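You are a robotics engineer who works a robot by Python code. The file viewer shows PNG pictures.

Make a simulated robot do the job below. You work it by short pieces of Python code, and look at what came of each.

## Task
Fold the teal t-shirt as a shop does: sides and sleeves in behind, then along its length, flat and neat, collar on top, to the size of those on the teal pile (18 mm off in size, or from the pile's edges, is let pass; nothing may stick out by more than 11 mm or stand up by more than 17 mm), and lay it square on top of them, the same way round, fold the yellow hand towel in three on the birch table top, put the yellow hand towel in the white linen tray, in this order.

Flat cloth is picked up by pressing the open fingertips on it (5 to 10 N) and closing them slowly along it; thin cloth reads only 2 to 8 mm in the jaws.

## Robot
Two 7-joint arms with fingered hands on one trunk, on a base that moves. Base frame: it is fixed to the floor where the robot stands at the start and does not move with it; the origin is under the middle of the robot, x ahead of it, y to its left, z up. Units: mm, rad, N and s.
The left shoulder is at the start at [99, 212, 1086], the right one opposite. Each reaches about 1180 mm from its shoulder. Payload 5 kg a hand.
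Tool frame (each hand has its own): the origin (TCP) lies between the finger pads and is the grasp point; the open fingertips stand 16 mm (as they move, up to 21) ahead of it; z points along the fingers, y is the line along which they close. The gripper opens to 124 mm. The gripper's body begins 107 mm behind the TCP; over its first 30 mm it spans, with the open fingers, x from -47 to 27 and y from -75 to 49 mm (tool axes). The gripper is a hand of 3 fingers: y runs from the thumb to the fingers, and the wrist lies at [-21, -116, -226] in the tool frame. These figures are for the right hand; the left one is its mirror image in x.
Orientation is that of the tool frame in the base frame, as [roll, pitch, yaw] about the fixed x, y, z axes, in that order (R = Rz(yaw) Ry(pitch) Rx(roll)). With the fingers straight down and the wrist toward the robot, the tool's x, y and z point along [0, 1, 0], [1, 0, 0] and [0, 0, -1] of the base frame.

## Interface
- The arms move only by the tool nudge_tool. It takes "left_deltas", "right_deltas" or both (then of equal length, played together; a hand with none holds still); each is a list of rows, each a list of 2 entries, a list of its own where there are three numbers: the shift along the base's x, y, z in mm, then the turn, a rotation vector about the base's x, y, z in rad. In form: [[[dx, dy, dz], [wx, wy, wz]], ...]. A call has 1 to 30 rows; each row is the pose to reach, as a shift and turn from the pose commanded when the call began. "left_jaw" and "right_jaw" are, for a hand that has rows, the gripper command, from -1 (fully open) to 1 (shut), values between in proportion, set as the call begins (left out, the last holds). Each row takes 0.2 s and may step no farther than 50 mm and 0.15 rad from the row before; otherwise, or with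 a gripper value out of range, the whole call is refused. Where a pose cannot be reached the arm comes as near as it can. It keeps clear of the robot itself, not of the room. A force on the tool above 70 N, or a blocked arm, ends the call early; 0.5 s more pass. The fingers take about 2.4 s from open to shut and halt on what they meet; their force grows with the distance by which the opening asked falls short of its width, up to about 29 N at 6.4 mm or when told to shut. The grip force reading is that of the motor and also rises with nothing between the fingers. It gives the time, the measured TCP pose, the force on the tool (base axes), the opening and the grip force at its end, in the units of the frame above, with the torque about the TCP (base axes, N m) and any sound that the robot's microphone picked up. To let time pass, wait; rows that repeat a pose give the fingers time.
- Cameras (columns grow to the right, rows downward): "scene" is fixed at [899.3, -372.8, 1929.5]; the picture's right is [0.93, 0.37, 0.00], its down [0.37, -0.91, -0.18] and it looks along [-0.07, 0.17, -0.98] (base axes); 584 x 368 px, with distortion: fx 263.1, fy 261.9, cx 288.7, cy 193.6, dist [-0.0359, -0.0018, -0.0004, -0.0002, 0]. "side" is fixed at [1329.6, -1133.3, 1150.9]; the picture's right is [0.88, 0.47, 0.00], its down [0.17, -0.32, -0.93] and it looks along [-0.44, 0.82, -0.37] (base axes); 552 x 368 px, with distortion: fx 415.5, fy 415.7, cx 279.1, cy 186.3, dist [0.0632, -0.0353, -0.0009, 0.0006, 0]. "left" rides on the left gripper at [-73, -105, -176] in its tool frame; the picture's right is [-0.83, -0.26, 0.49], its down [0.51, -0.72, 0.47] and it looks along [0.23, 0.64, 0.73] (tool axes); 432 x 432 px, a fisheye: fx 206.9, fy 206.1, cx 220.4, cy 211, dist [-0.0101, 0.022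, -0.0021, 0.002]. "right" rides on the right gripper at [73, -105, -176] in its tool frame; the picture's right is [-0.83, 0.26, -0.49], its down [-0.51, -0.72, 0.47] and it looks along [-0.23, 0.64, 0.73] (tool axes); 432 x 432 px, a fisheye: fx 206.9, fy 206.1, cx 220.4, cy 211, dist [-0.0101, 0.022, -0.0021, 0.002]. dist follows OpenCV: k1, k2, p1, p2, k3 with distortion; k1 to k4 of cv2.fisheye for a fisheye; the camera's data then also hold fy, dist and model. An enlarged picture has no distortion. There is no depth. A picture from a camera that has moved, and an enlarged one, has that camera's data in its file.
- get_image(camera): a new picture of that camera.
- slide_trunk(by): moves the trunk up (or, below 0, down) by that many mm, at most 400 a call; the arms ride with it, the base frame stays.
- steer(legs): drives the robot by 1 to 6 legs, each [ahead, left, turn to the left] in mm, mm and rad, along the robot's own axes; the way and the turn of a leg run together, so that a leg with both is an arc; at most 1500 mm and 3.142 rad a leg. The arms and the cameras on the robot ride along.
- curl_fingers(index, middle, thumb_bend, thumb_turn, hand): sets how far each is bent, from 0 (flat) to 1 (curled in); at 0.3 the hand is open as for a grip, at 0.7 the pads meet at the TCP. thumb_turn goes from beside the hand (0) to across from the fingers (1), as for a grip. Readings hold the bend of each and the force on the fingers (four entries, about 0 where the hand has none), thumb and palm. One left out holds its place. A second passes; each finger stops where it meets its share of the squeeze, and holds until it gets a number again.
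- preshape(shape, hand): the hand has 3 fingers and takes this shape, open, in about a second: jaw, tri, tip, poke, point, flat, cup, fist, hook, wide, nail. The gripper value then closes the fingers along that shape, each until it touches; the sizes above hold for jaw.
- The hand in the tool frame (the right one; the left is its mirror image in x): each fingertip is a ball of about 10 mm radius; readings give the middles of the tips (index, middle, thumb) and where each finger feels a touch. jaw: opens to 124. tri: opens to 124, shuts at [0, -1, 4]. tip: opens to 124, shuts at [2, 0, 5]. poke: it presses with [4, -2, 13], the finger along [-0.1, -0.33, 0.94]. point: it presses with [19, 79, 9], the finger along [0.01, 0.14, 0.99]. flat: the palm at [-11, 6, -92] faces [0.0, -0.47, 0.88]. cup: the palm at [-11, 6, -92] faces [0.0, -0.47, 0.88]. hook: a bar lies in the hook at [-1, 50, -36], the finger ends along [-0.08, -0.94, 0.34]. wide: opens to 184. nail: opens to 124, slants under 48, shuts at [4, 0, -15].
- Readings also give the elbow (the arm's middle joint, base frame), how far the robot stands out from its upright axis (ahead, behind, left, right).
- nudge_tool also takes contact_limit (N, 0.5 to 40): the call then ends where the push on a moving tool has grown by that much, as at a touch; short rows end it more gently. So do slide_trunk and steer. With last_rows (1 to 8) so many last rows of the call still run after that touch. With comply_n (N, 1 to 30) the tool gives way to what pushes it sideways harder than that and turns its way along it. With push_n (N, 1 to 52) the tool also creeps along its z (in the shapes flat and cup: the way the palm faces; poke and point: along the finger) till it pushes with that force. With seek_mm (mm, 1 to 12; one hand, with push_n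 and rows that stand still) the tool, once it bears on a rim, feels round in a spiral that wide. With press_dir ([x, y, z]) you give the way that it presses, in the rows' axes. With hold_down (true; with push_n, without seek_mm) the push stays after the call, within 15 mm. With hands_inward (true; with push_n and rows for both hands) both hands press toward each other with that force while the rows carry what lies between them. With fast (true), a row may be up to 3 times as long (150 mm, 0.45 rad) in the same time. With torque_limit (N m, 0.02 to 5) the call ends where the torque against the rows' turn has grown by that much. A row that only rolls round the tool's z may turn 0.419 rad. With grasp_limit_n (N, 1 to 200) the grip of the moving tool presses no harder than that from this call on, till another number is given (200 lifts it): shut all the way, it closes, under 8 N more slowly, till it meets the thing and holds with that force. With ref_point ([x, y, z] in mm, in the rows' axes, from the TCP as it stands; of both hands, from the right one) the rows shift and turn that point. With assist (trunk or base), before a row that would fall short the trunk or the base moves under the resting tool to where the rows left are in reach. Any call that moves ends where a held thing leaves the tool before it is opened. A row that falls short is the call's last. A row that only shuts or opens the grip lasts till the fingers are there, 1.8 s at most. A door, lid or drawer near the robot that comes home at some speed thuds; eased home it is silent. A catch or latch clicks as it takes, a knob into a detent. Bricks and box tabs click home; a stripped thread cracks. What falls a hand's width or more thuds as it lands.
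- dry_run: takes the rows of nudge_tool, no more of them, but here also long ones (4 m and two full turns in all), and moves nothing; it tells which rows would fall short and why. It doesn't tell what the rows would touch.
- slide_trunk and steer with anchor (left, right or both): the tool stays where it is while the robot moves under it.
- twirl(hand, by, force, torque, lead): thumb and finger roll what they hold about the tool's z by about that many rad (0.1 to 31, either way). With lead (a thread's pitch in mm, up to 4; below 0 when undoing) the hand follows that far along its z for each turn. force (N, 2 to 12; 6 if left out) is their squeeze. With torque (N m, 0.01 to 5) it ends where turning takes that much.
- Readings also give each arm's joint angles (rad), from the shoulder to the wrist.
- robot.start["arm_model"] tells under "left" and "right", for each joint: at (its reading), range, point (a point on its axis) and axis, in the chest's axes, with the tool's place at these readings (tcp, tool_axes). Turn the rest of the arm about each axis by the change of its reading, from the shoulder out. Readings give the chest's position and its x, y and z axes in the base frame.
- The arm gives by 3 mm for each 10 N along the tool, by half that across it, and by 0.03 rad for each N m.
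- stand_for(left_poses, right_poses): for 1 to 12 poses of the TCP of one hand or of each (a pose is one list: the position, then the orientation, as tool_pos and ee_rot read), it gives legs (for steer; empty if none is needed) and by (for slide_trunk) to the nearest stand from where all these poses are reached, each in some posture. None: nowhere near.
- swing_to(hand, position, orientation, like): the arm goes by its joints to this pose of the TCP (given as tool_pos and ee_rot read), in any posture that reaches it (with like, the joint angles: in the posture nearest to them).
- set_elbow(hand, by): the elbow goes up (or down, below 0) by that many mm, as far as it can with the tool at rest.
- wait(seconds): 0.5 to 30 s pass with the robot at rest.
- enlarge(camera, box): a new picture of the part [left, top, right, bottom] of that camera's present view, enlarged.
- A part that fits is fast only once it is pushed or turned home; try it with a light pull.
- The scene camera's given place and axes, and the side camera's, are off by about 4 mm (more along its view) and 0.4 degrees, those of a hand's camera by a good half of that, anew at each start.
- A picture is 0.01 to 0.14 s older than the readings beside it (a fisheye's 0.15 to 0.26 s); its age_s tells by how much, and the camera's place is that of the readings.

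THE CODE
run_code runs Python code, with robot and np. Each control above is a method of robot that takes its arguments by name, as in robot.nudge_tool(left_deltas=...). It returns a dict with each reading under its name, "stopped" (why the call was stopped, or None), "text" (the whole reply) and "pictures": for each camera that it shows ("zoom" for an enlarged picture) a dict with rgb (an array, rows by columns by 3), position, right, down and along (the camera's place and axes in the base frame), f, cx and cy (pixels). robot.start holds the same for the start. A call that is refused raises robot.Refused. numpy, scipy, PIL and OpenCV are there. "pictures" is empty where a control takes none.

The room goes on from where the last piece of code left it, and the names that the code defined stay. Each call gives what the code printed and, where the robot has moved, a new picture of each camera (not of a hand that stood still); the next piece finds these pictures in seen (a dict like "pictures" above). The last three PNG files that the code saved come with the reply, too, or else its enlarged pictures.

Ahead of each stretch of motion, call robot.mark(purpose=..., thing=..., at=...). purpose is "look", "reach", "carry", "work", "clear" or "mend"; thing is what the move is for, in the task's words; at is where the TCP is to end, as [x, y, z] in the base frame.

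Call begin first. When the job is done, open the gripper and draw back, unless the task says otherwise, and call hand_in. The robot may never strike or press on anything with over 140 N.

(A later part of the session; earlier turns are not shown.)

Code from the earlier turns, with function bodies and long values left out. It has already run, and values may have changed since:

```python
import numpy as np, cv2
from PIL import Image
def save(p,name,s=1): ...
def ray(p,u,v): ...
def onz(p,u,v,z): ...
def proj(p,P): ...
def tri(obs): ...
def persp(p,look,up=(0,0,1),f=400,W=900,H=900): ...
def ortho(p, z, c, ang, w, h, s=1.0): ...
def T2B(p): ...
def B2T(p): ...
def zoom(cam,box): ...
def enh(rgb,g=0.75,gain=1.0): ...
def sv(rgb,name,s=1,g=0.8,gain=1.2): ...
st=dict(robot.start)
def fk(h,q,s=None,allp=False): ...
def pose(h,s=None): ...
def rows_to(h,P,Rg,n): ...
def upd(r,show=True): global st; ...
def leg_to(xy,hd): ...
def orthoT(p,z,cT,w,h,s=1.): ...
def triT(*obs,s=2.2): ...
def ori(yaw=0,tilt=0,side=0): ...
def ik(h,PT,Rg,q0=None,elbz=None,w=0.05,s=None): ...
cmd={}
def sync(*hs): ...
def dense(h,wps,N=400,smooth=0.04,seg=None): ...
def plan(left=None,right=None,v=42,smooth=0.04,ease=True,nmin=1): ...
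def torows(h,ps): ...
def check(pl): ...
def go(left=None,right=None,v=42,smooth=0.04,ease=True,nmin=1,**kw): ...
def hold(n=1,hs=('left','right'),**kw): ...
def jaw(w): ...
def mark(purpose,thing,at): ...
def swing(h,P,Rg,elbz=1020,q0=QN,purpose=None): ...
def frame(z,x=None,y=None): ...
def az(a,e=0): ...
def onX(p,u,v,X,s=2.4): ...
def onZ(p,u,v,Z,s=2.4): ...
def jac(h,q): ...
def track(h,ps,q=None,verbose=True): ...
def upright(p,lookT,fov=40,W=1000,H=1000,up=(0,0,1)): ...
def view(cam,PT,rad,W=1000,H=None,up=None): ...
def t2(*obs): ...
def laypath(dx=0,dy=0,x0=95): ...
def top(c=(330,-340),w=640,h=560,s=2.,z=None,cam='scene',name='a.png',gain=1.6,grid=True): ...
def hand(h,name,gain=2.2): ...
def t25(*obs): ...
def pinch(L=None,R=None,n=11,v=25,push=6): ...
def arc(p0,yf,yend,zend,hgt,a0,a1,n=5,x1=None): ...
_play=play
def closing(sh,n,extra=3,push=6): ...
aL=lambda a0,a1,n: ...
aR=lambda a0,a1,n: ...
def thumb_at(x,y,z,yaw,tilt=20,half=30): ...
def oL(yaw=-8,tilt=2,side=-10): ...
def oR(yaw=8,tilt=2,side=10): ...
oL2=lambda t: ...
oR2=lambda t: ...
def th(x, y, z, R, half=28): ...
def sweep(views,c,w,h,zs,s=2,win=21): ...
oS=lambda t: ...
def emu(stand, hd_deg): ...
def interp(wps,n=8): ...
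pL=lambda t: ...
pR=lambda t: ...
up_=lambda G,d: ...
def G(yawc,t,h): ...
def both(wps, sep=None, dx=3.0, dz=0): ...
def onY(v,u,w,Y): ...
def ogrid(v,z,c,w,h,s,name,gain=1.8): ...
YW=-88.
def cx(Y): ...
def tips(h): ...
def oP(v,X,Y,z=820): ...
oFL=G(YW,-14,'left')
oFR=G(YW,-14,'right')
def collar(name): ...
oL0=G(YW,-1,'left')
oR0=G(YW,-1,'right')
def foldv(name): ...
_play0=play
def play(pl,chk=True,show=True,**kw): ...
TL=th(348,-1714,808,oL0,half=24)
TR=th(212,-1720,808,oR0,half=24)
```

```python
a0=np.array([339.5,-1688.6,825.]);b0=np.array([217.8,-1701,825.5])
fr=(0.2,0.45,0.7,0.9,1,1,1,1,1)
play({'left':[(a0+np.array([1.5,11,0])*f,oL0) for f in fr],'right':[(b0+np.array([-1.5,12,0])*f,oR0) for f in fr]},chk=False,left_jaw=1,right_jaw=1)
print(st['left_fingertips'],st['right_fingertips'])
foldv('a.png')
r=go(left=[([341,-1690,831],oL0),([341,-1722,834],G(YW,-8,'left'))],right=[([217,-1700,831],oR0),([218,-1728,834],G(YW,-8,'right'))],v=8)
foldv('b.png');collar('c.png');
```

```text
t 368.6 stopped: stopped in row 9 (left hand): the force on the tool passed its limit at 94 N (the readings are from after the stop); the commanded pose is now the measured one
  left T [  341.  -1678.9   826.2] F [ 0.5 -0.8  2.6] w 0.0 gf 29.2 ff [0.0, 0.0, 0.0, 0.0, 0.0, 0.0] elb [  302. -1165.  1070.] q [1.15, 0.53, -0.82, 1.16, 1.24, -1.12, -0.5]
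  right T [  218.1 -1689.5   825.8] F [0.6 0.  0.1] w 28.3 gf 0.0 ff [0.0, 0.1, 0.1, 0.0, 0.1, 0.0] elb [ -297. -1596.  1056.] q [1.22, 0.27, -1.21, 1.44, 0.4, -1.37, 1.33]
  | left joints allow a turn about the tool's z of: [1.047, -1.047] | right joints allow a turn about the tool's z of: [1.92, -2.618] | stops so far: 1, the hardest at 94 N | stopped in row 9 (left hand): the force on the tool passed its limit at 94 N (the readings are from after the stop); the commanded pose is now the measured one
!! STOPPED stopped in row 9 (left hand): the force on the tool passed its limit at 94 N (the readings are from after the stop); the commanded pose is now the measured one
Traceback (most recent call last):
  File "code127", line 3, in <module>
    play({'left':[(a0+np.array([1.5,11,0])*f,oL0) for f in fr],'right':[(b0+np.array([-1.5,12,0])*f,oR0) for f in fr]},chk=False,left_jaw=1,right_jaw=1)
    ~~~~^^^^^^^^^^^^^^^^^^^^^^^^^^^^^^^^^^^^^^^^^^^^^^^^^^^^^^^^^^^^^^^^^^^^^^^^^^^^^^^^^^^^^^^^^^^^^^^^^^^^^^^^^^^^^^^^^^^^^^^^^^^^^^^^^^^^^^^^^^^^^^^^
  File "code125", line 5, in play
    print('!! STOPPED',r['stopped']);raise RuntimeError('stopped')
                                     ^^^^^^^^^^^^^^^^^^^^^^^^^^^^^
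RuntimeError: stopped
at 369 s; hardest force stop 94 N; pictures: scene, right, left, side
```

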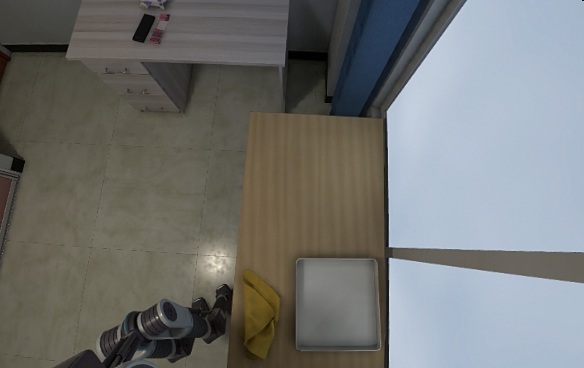

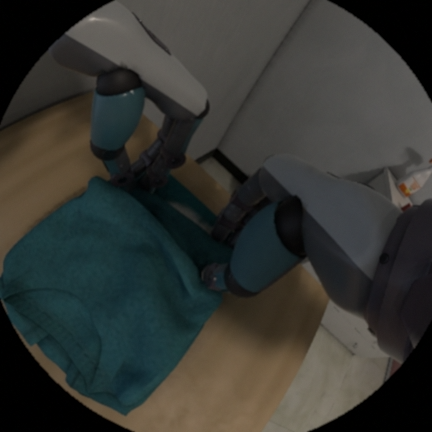

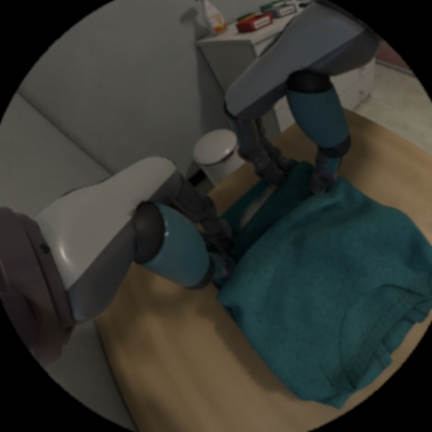

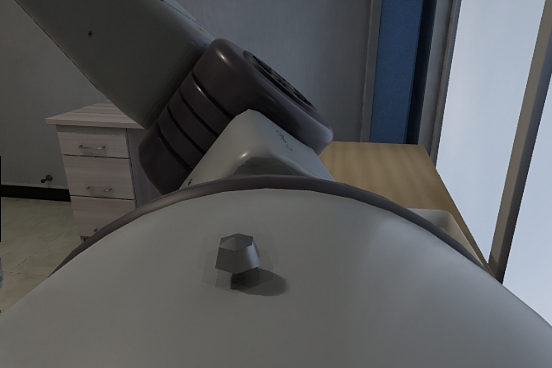

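```python
sync()
print(tips('left'),tips('right'),st['left_fingertips'],st['right_fingertips'],st['left_finger bends'] if 'left_finger bends' in st else [k for k in st if k.startswith('left')])
A15=view('left',[225,-1690,820],80,1000,900,up=(0,-1,1));sv(A15['rgb'],'a.png',1,gain=3.2)
B15=view('right',[335,-1680,820],80,1000,900,up=(0,-1,1));sv(B15['rgb'],'b.png',1,gain=3.2)
foldv('c.png');
```

```text
[[326.0, -1683.0, 822.0], [354.0, -1689.0, 820.0], [344.0, -1668.0, 823.0]] [[233.0, -1708.0, 820.0], [211.0, -1716.0, 818.0], [210.0, -1666.0, 824.0]] [[-12.4, 8.3, 5.2], [15.3, 6.7, 4.1], [-0.3, -11.4, 4.2]] [[7.6, 23.1, 4.8], [-16.2, 23.4, 4.3], [0.1, -25.0, 4.0]] ['left_tool_pos', 'left_ee_rot', 'left_force', 'left_wrist_torque', 'left_gripper_width', 'left_gripper_force', 'left_shape', 'left_bend', 'left_finger forces', 'left_fingertips', 'left_joint angles', 'left_elbow', "left joints allow a turn about the tool's z of", 'left_mean force', 'left_touch']
at 369 s; pictures: a.png, b.png, c.png
```

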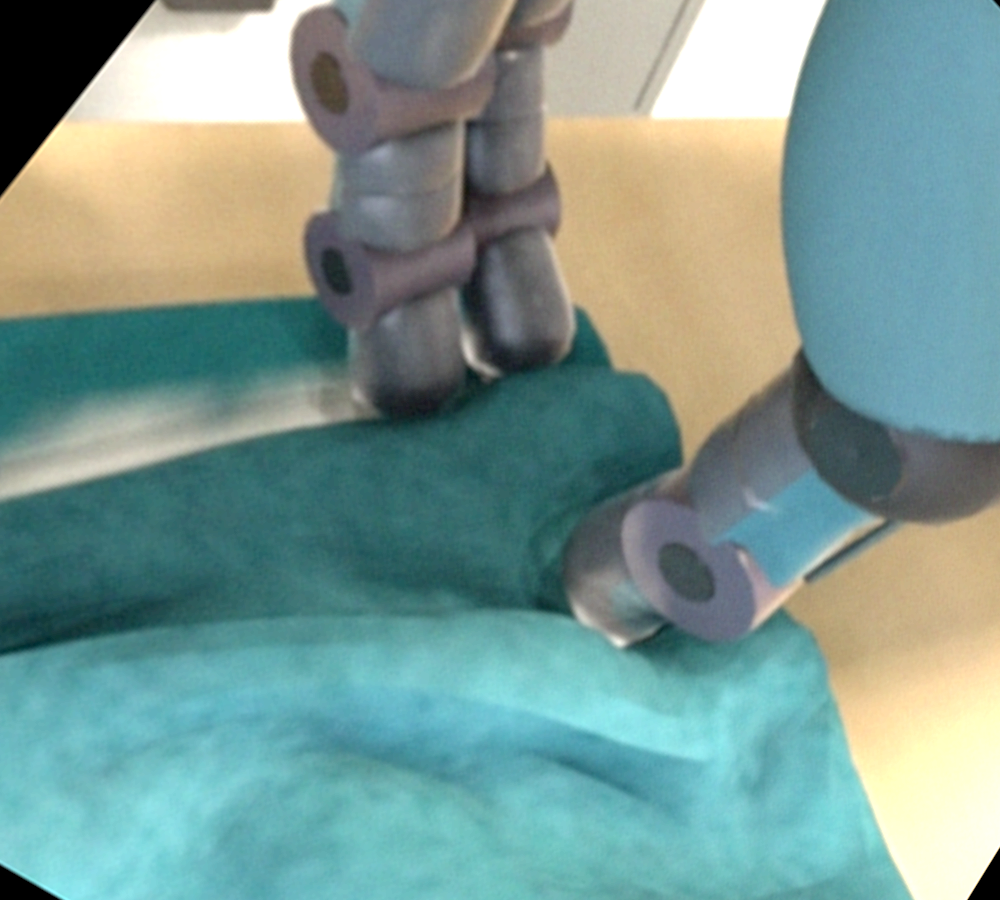

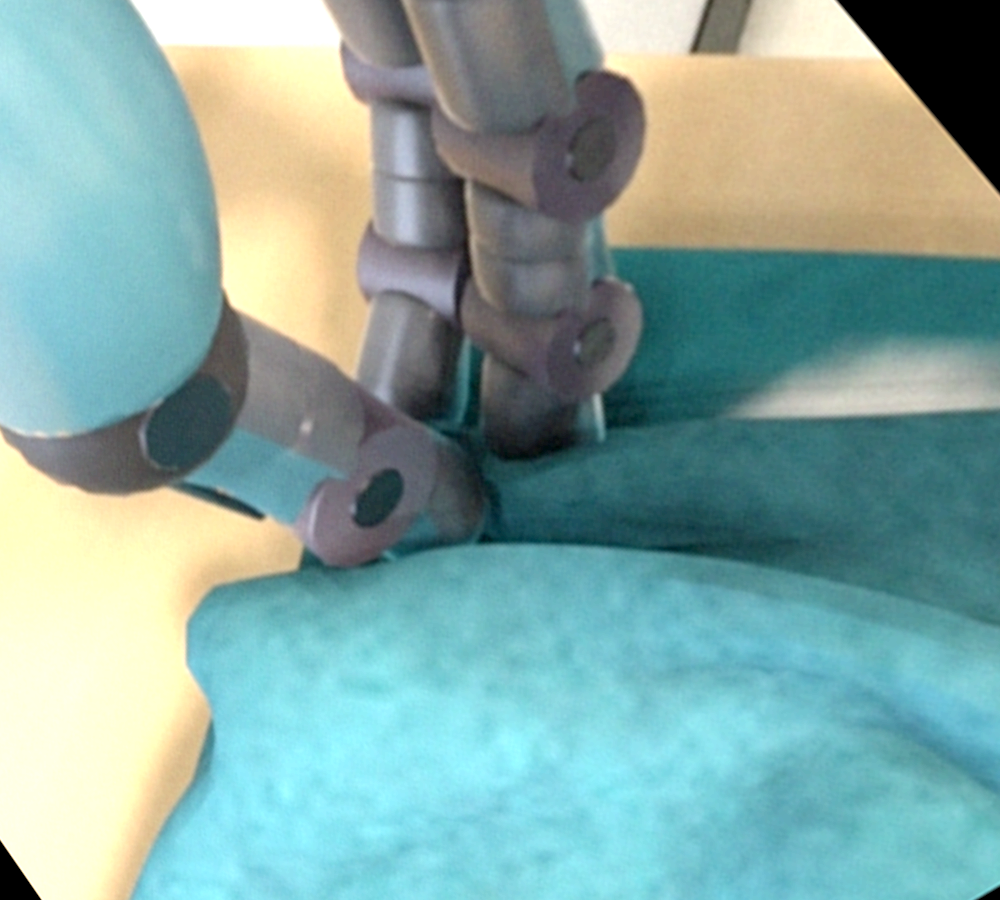

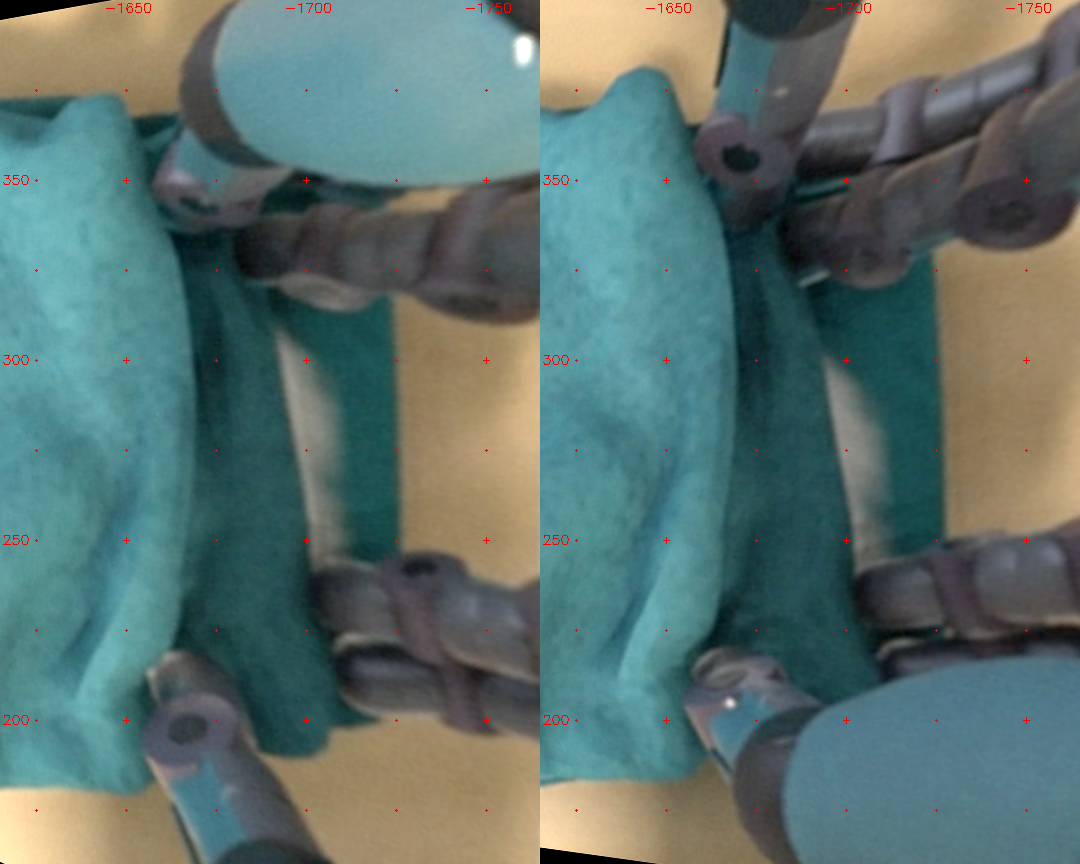

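```python
a0=cmd['left'][0].copy();b0=cmd['right'][0].copy()
fr=(0.25,0.5,0.75,1,1,1,1)
play({'right':[(b0+np.array([-1,5,2.5])*f,oR0) for f in fr]},chk=False,right_jaw=1,grasp_limit_n=14)
print(st['left_fingertips'],st['right_fingertips'])
r=go(left=[([341,-1682,834],oL0)],right=[([217.5,-1689,835],oR0)],v=5)
foldv('a.png')
A15=view('left',[225,-1690,820],80,1000,900,up=(0,-1,1));sv(A15['rgb'],'b.png',1,gain=3.2)
B15=view('right',[335,-1680,820],80,1000,900,up=(0,-1,1));sv(B15['rgb'],'c.png',1,gain=3.2)
```

```text
t 370.0 stopped: None
  left T [  341.  -1679.2   826.2] F [ 1.3 -0.4  2.2] w 0.0 gf 29.1 ff [0.0, 0.1, 0.1, 0.0, 0.0, 0.0] elb [  302. -1165.  1070.] q [1.15, 0.53, -0.82, 1.16, 1.24, -1.12, -0.5]
  right T [  216.3 -1685.5   828. ] F [ 0.8  0.1 -0.4] w 28.3 gf 0.1 ff [0.0, 0.0, 0.0, 0.1, 0.0, 0.0] elb [ -300. -1598.  1057.] q [1.21, 0.27, -1.21, 1.46, 0.4, -1.39, 1.33]
  | right joints allow a turn about the tool's z of: [1.92, -2.618] | stops so far: 1, the hardest at 94 N
[[-12.4, 8.3, 5.2], [15.3, 6.7, 4.1], [-0.8, -10.8, 4.3]] [[7.6, 23.1, 4.8], [-16.2, 23.4, 4.3], [0.3, -25.8, 3.0]]
t 370.8 stopped: None
  left T [  341.9 -1681.1   833.7] F [0.  0.3 0. ] w 0.0 gf 28.9 ff [0.1, 0.0, 0.0, 0.1, 0.1, 0.0] elb [  302. -1167.  1070.] q [1.16, 0.53, -0.82, 1.16, 1.24, -1.13, -0.5]
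  right T [  218.2 -1687.4   836.1] F [-0.8 -0.5  0.5] w 28.3 gf 0.1 ff [0.0, 0.1, 0.0, 0.0, 0.0, 0.0] elb [ -301. -1599.  1056.] q [1.22, 0.27, -1.21, 1.46, 0.4, -1.39, 1.32]
  | left joints allow a turn about the tool's z of: [1.047, -1.047] | right joints allow a turn about the tool's z of: [1.92, -2.618] | stops so far: 1, the hardest at 94 N
at 371 s; pictures: scene, right, left, side, a.png, b.png, c.png
```

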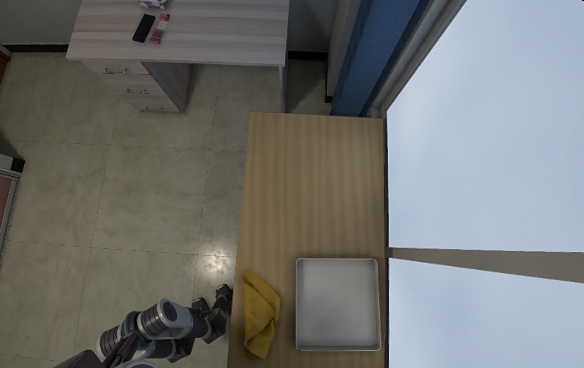

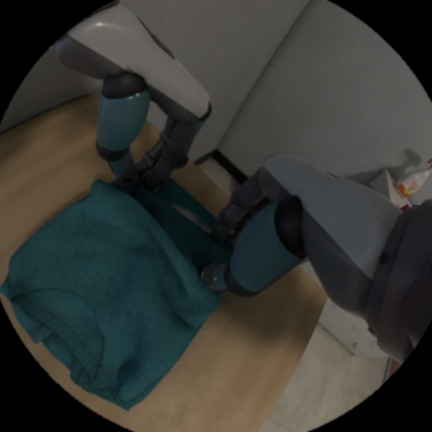

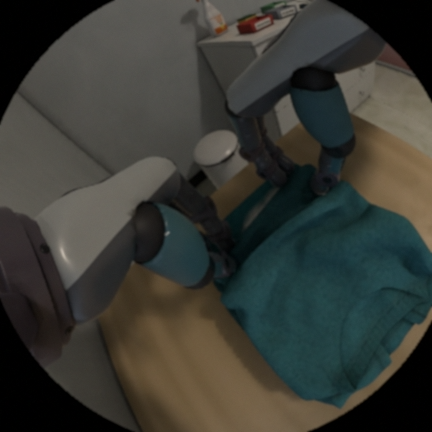

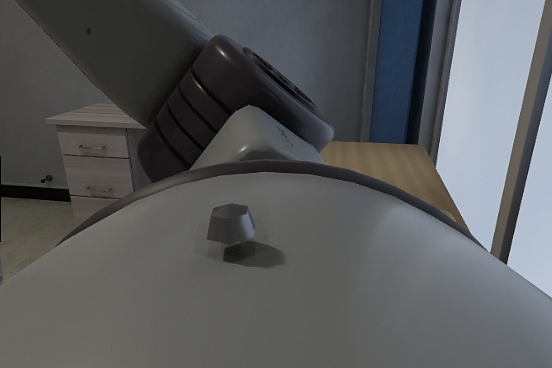

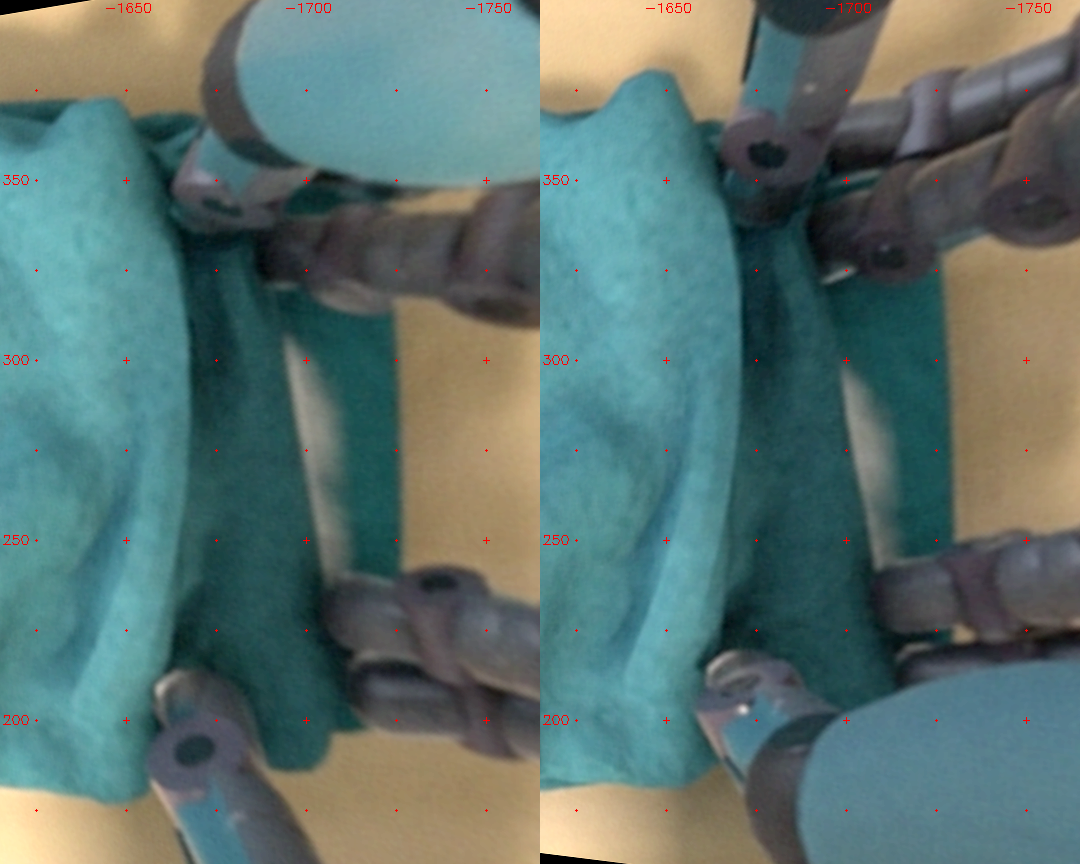

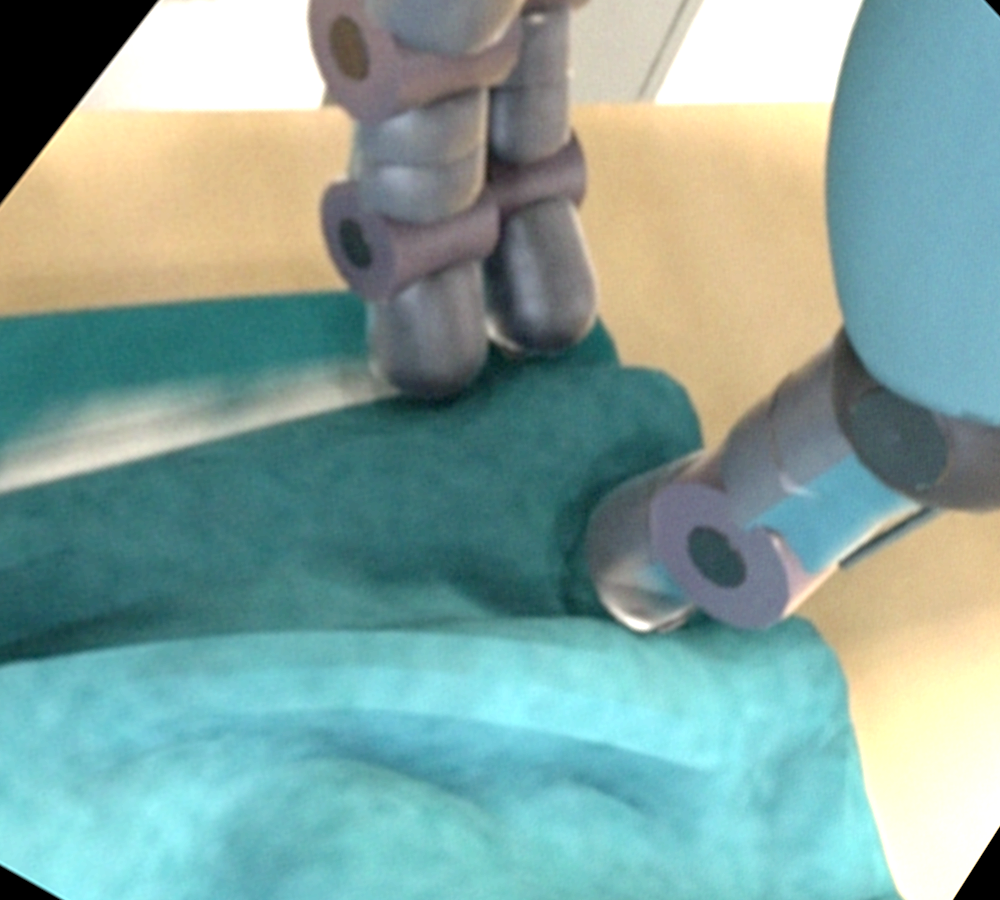

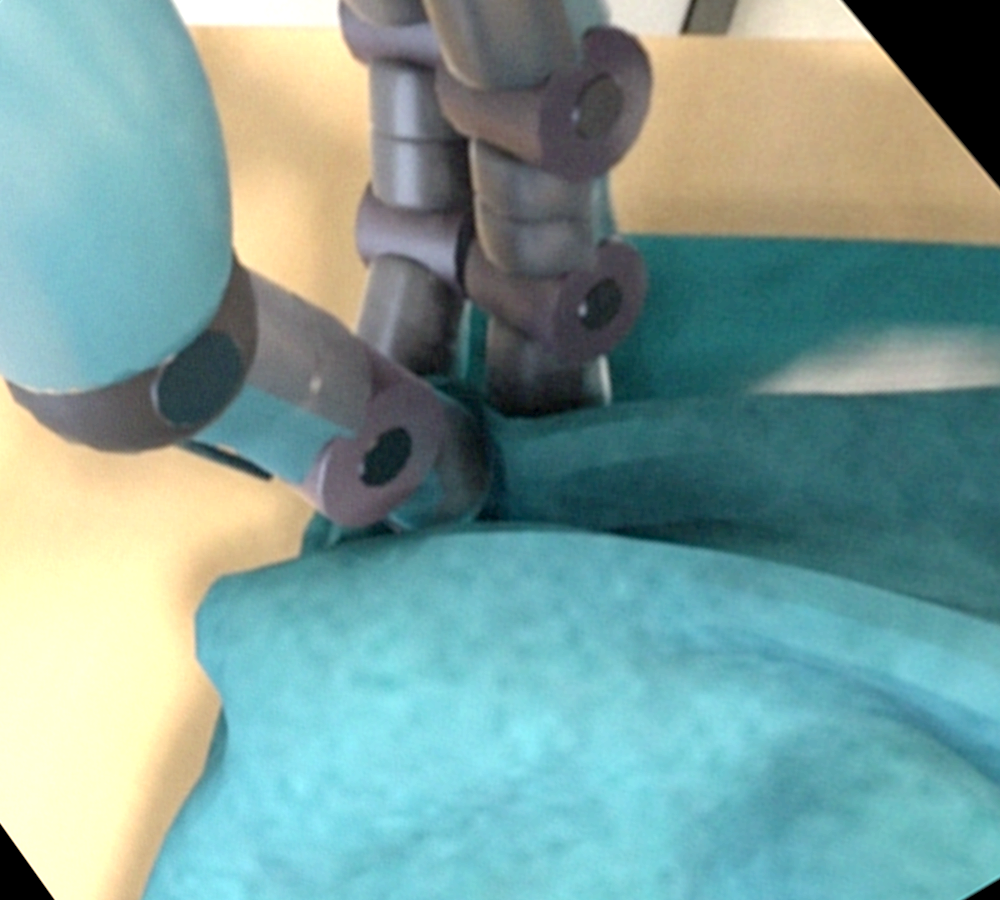

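```python
print(r['text'])
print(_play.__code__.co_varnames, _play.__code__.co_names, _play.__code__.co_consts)
```

```text
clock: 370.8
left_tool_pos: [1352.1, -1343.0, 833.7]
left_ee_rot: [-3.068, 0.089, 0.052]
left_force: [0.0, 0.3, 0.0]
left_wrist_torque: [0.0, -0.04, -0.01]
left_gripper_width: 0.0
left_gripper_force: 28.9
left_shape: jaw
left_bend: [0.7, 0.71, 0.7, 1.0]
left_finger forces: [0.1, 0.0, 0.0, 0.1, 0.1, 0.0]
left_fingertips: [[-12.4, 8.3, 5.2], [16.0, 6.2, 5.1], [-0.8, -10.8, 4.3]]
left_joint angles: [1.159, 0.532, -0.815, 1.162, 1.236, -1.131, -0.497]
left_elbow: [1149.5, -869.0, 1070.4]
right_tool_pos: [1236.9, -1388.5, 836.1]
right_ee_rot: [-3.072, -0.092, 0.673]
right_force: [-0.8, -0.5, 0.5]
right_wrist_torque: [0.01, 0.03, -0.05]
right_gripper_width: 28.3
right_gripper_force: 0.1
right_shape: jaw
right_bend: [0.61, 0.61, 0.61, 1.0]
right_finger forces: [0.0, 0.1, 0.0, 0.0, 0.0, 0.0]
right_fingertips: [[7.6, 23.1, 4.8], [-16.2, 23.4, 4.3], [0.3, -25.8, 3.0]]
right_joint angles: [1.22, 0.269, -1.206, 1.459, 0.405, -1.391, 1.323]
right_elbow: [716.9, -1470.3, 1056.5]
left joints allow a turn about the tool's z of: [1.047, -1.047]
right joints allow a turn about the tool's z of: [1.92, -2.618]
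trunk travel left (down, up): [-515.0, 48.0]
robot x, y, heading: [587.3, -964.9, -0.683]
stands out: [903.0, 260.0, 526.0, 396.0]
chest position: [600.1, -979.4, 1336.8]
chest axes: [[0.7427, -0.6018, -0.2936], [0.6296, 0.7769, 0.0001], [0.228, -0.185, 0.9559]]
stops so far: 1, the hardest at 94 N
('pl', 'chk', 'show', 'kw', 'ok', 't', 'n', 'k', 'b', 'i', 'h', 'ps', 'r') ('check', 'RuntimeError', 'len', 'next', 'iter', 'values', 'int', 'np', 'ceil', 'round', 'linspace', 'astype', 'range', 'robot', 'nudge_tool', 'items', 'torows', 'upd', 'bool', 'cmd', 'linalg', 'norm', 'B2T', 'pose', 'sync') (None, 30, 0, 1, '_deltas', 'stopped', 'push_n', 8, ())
at 371 s; pictures: none, as the robot has not moved
```

```python
b0=cmd['right'][0].copy()
play({'right':[(b0+[0,-1,-4],oR0),(b0+[0,-1,-7.5],oR0)]},chk=False,show=False,right_jaw=jaw(34))
b0=b0+[0,-1,-7.5]
play({'right':[(b0+np.array([-1,5,0])*f,oR0) for f in (0.25,0.5,0.75,1,1,1,1,1)]},chk=False,right_jaw=1,grasp_limit_n=14)
print(st['left_fingertips'],st['right_fingertips'])
A15=view('left',[225,-1690,820],80,1000,900,up=(0,-1,1));sv(A15['rgb'],'b.png',1,gain=3.2)
```

```text
t 373.5 stopped: None
  left T [  341.9 -1681.    833.6] F [ 0.3 -1.4 -0.1] w 0.0 gf 28.7 ff [0.0, 0.0, 0.0, 0.0, 0.1, 0.0] elb [  302. -1167.  1070.] q [1.16, 0.53, -0.82, 1.16, 1.24, -1.13, -0.5]
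  right T [  216.6 -1681.4   829.6] F [ 0.5 -0.5  2.2] w 0.0 gf 14.3 ff [0.1, 0.0, 0.0, 0.1, 0.0, 0.1] elb [ -302. -1595.  1051.] q [1.21, 0.27, -1.21, 1.46, 0.39, -1.39, 1.33]
  | right joints allow a turn about the tool's z of: [1.92, -2.618] | stops so far: 1, the hardest at 94 N
[[-12.4, 8.3, 5.2], [16.0, 6.2, 5.1], [-2.5, -11.3, 4.5]] [[9.2, 7.2, 6.0], [-15.7, 7.6, 5.9], [1.0, -16.2, 5.2]]
at 374 s; pictures: scene, right, side, b.png
```

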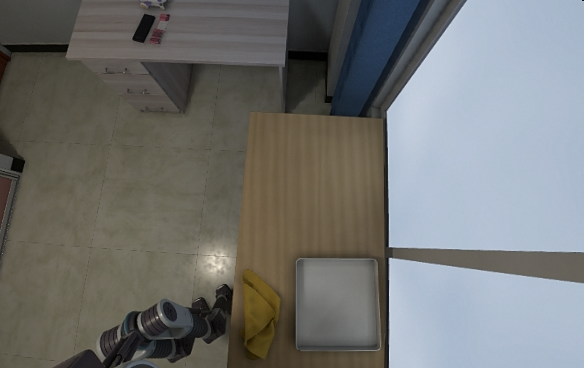

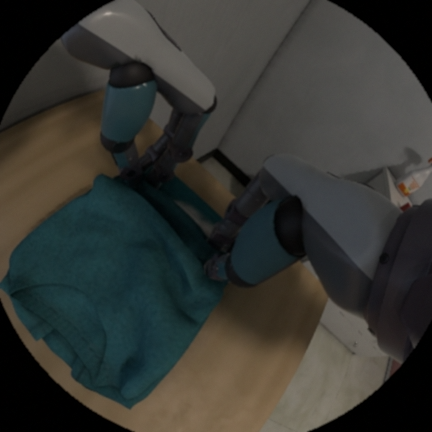

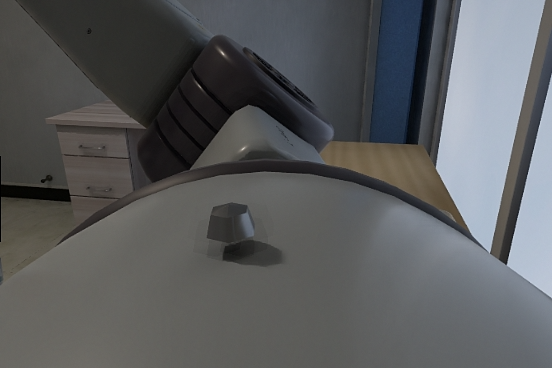

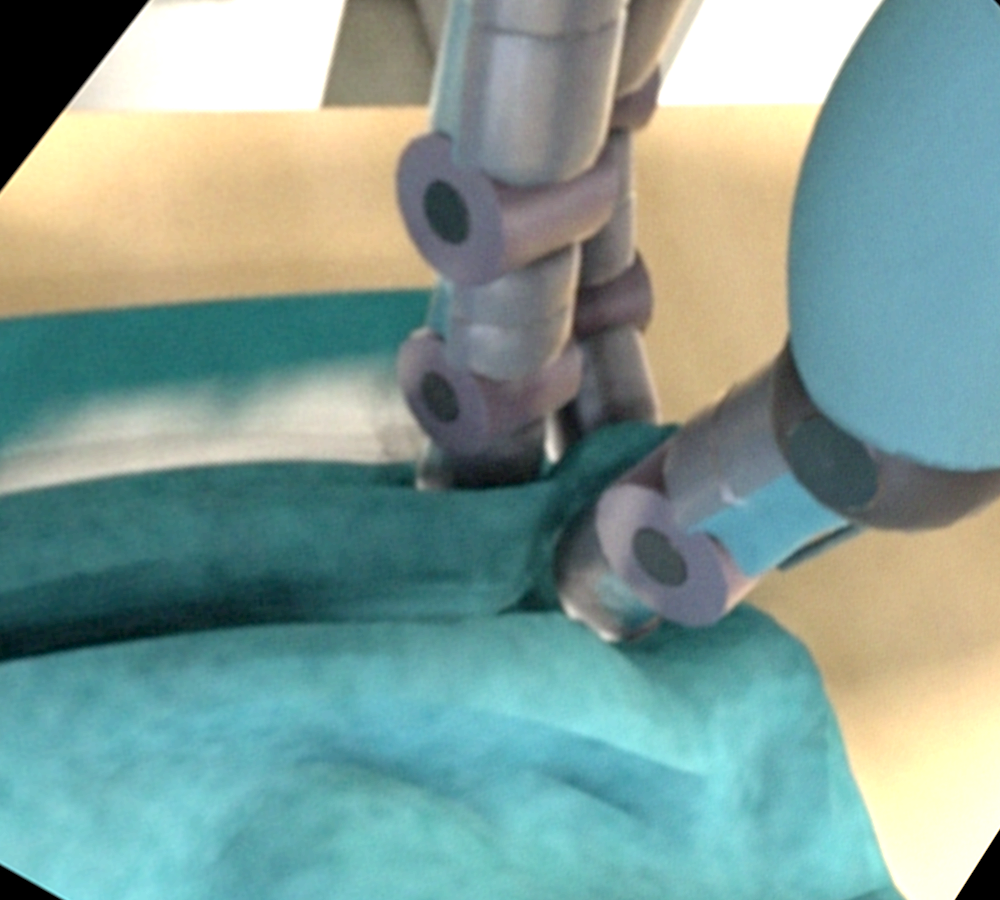

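```python
oL8=G(YW,-9,'left');oR8=G(YW,-9,'right')
r=go(left=[([341.5,-1690,836],oL0),([342,-1720,836],oL8)],right=[([218,-1690,836],oR0),([219,-1722,836],oR8)],v=8)
foldv('b.png');collar('c.png');
```

```text
t 375.8 stopped: None
  left T [  342.  -1720.9   837.3] F [-1.1  0.4  0. ] w 0.0 gf 29.1 ff [0.0, 0.1, 0.0, 0.1, 0.0, 0.0] elb [  275. -1251.  1104.] q [1.3, 0.39, -0.87, 0.89, 1.22, -1.24, -0.53]
  right T [  219.1 -1721.    835.9] F [ 0.2  1.3 -0.4] w 0.0 gf 14.1 ff [0.0, 0.0, 0.0, 0.0, 0.1, 0.0] elb [ -287. -1603.  1070.] q [1.25, 0.26, -1.14, 1.33, 0.58, -1.34, 1.21]
  | left joints allow a turn about the tool's z of: [0.524, -1.047] | right joints allow a turn about the tool's z of: [1.571, -2.094] | stops so far: 1, the hardest at 94 N
at 376 s; pictures: scene, right, left, side, b.png, c.png
```

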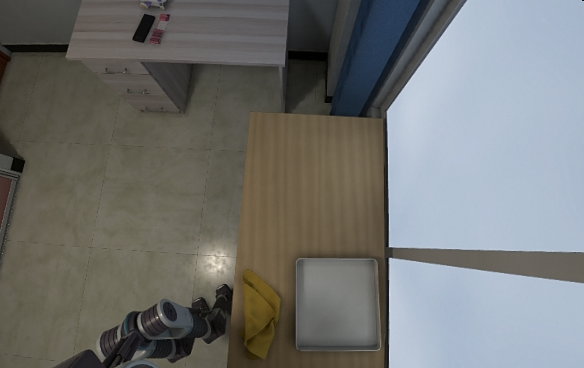

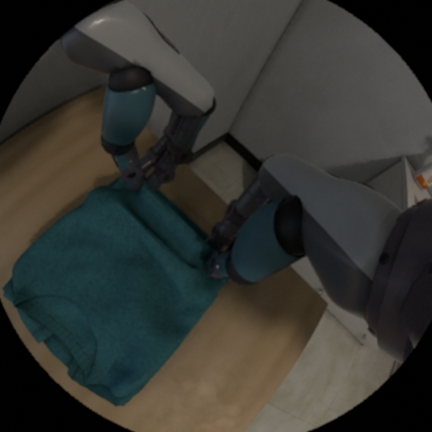

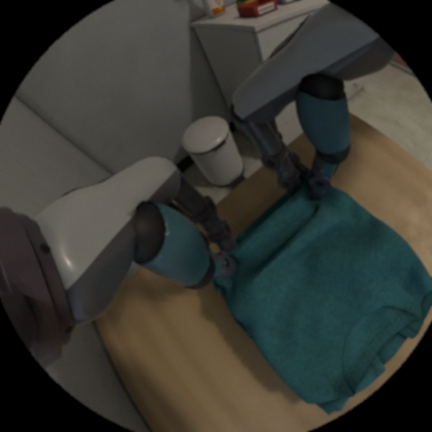

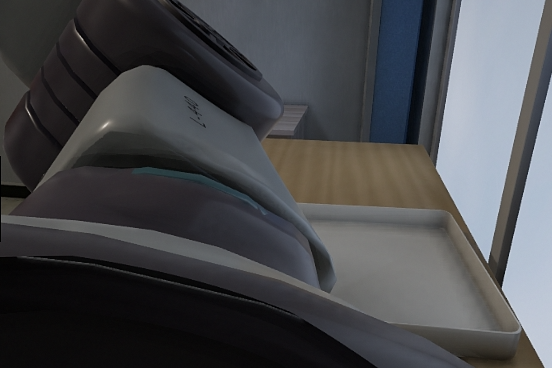

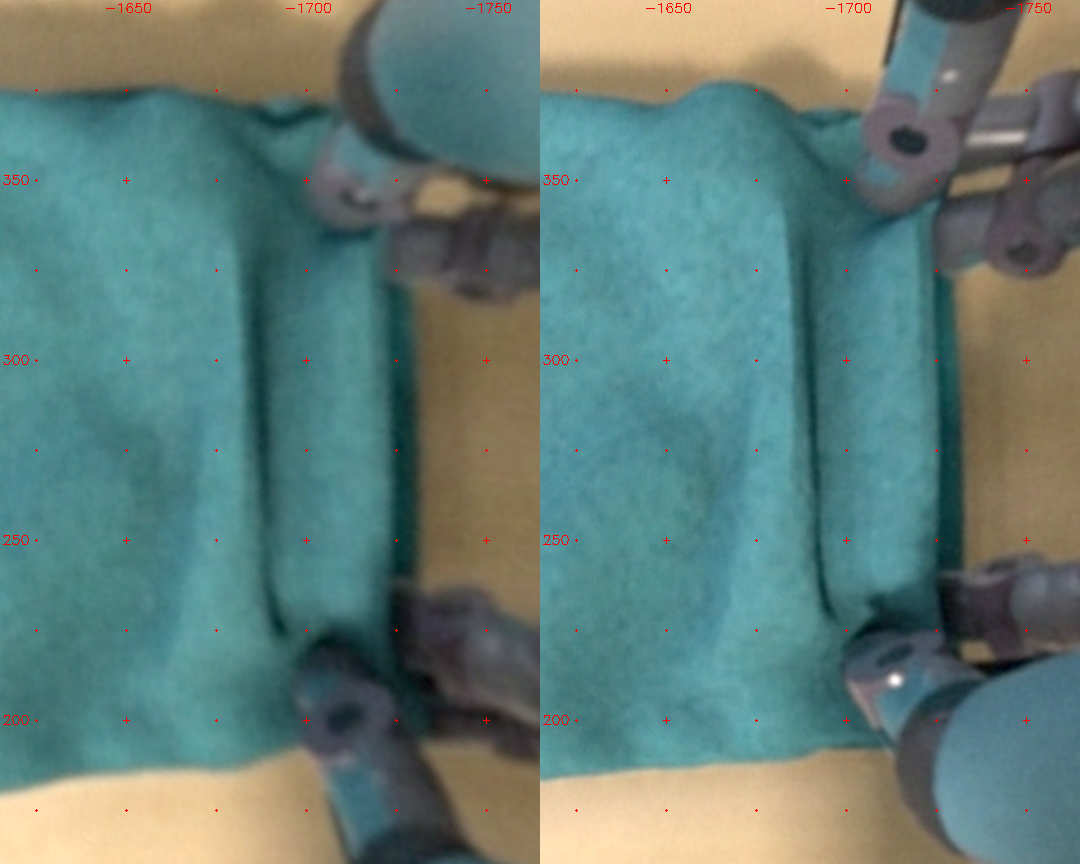

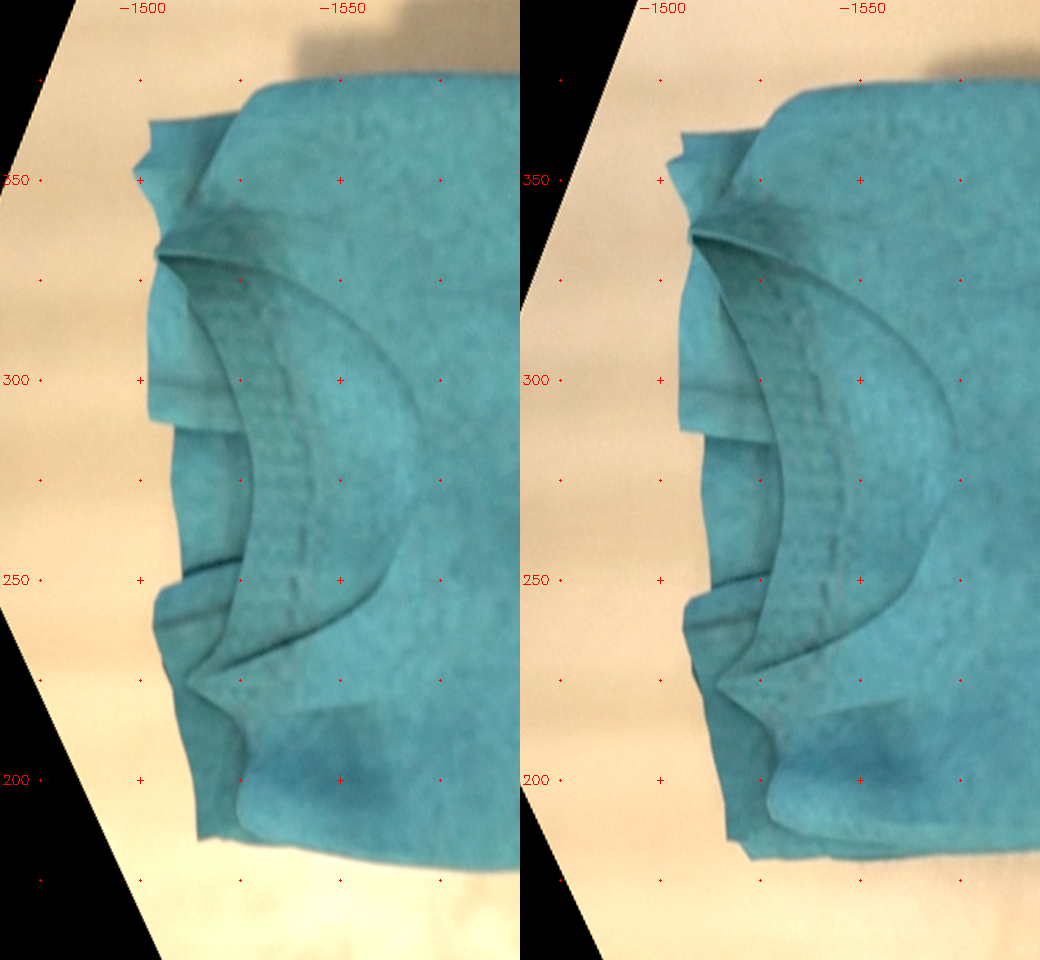

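```python
go(left=[([343,-1733,833],oL8)],right=[([220,-1728,833],oR8)],v=5,show=False)
collar('c.png')
mark('clear','teal t-shirt',[280,-1740,870])
hold(4,left_jaw=jaw(26),right_jaw=jaw(26),show=False)
r=go(left=[([343,-1742,841],oL8),([343,-1745,875],oL0)],right=[([220,-1738,841],oR8),([220,-1742,875],oR0)],v=10,grasp_limit_n=200)
foldv('b.png');
```

```text
t 380.9 stopped: None
  left T [  342.2 -1745.3   874.3] F [-0.5  0.1 -0.2] w 28.3 gf 0.1 ff [0.0, 0.0, 0.0, 0.0, 0.0, 0.0] elb [  284. -1235.  1102.] q [1.28, 0.41, -0.81, 0.98, 1.23, -1.17, -0.54]
  right T [  218.4 -1741.9   875.7] F [ 0.1 -1.   0.7] w 25.9 gf 0.1 ff [0.1, 0.1, 0.1, 0.1, 0.1, 0.0] elb [ -296. -1614.  1087.] q [1.29, 0.28, -1.17, 1.4, 0.47, -1.38, 1.25]
  | left joints allow a turn about the tool's z of: [0.524, -1.047] | right joints allow a turn about the tool's z of: [1.745, -2.269] | stops so far: 1, the hardest at 94 N
at 381 s; pictures: scene, right, left, side, c.png, b.png
```

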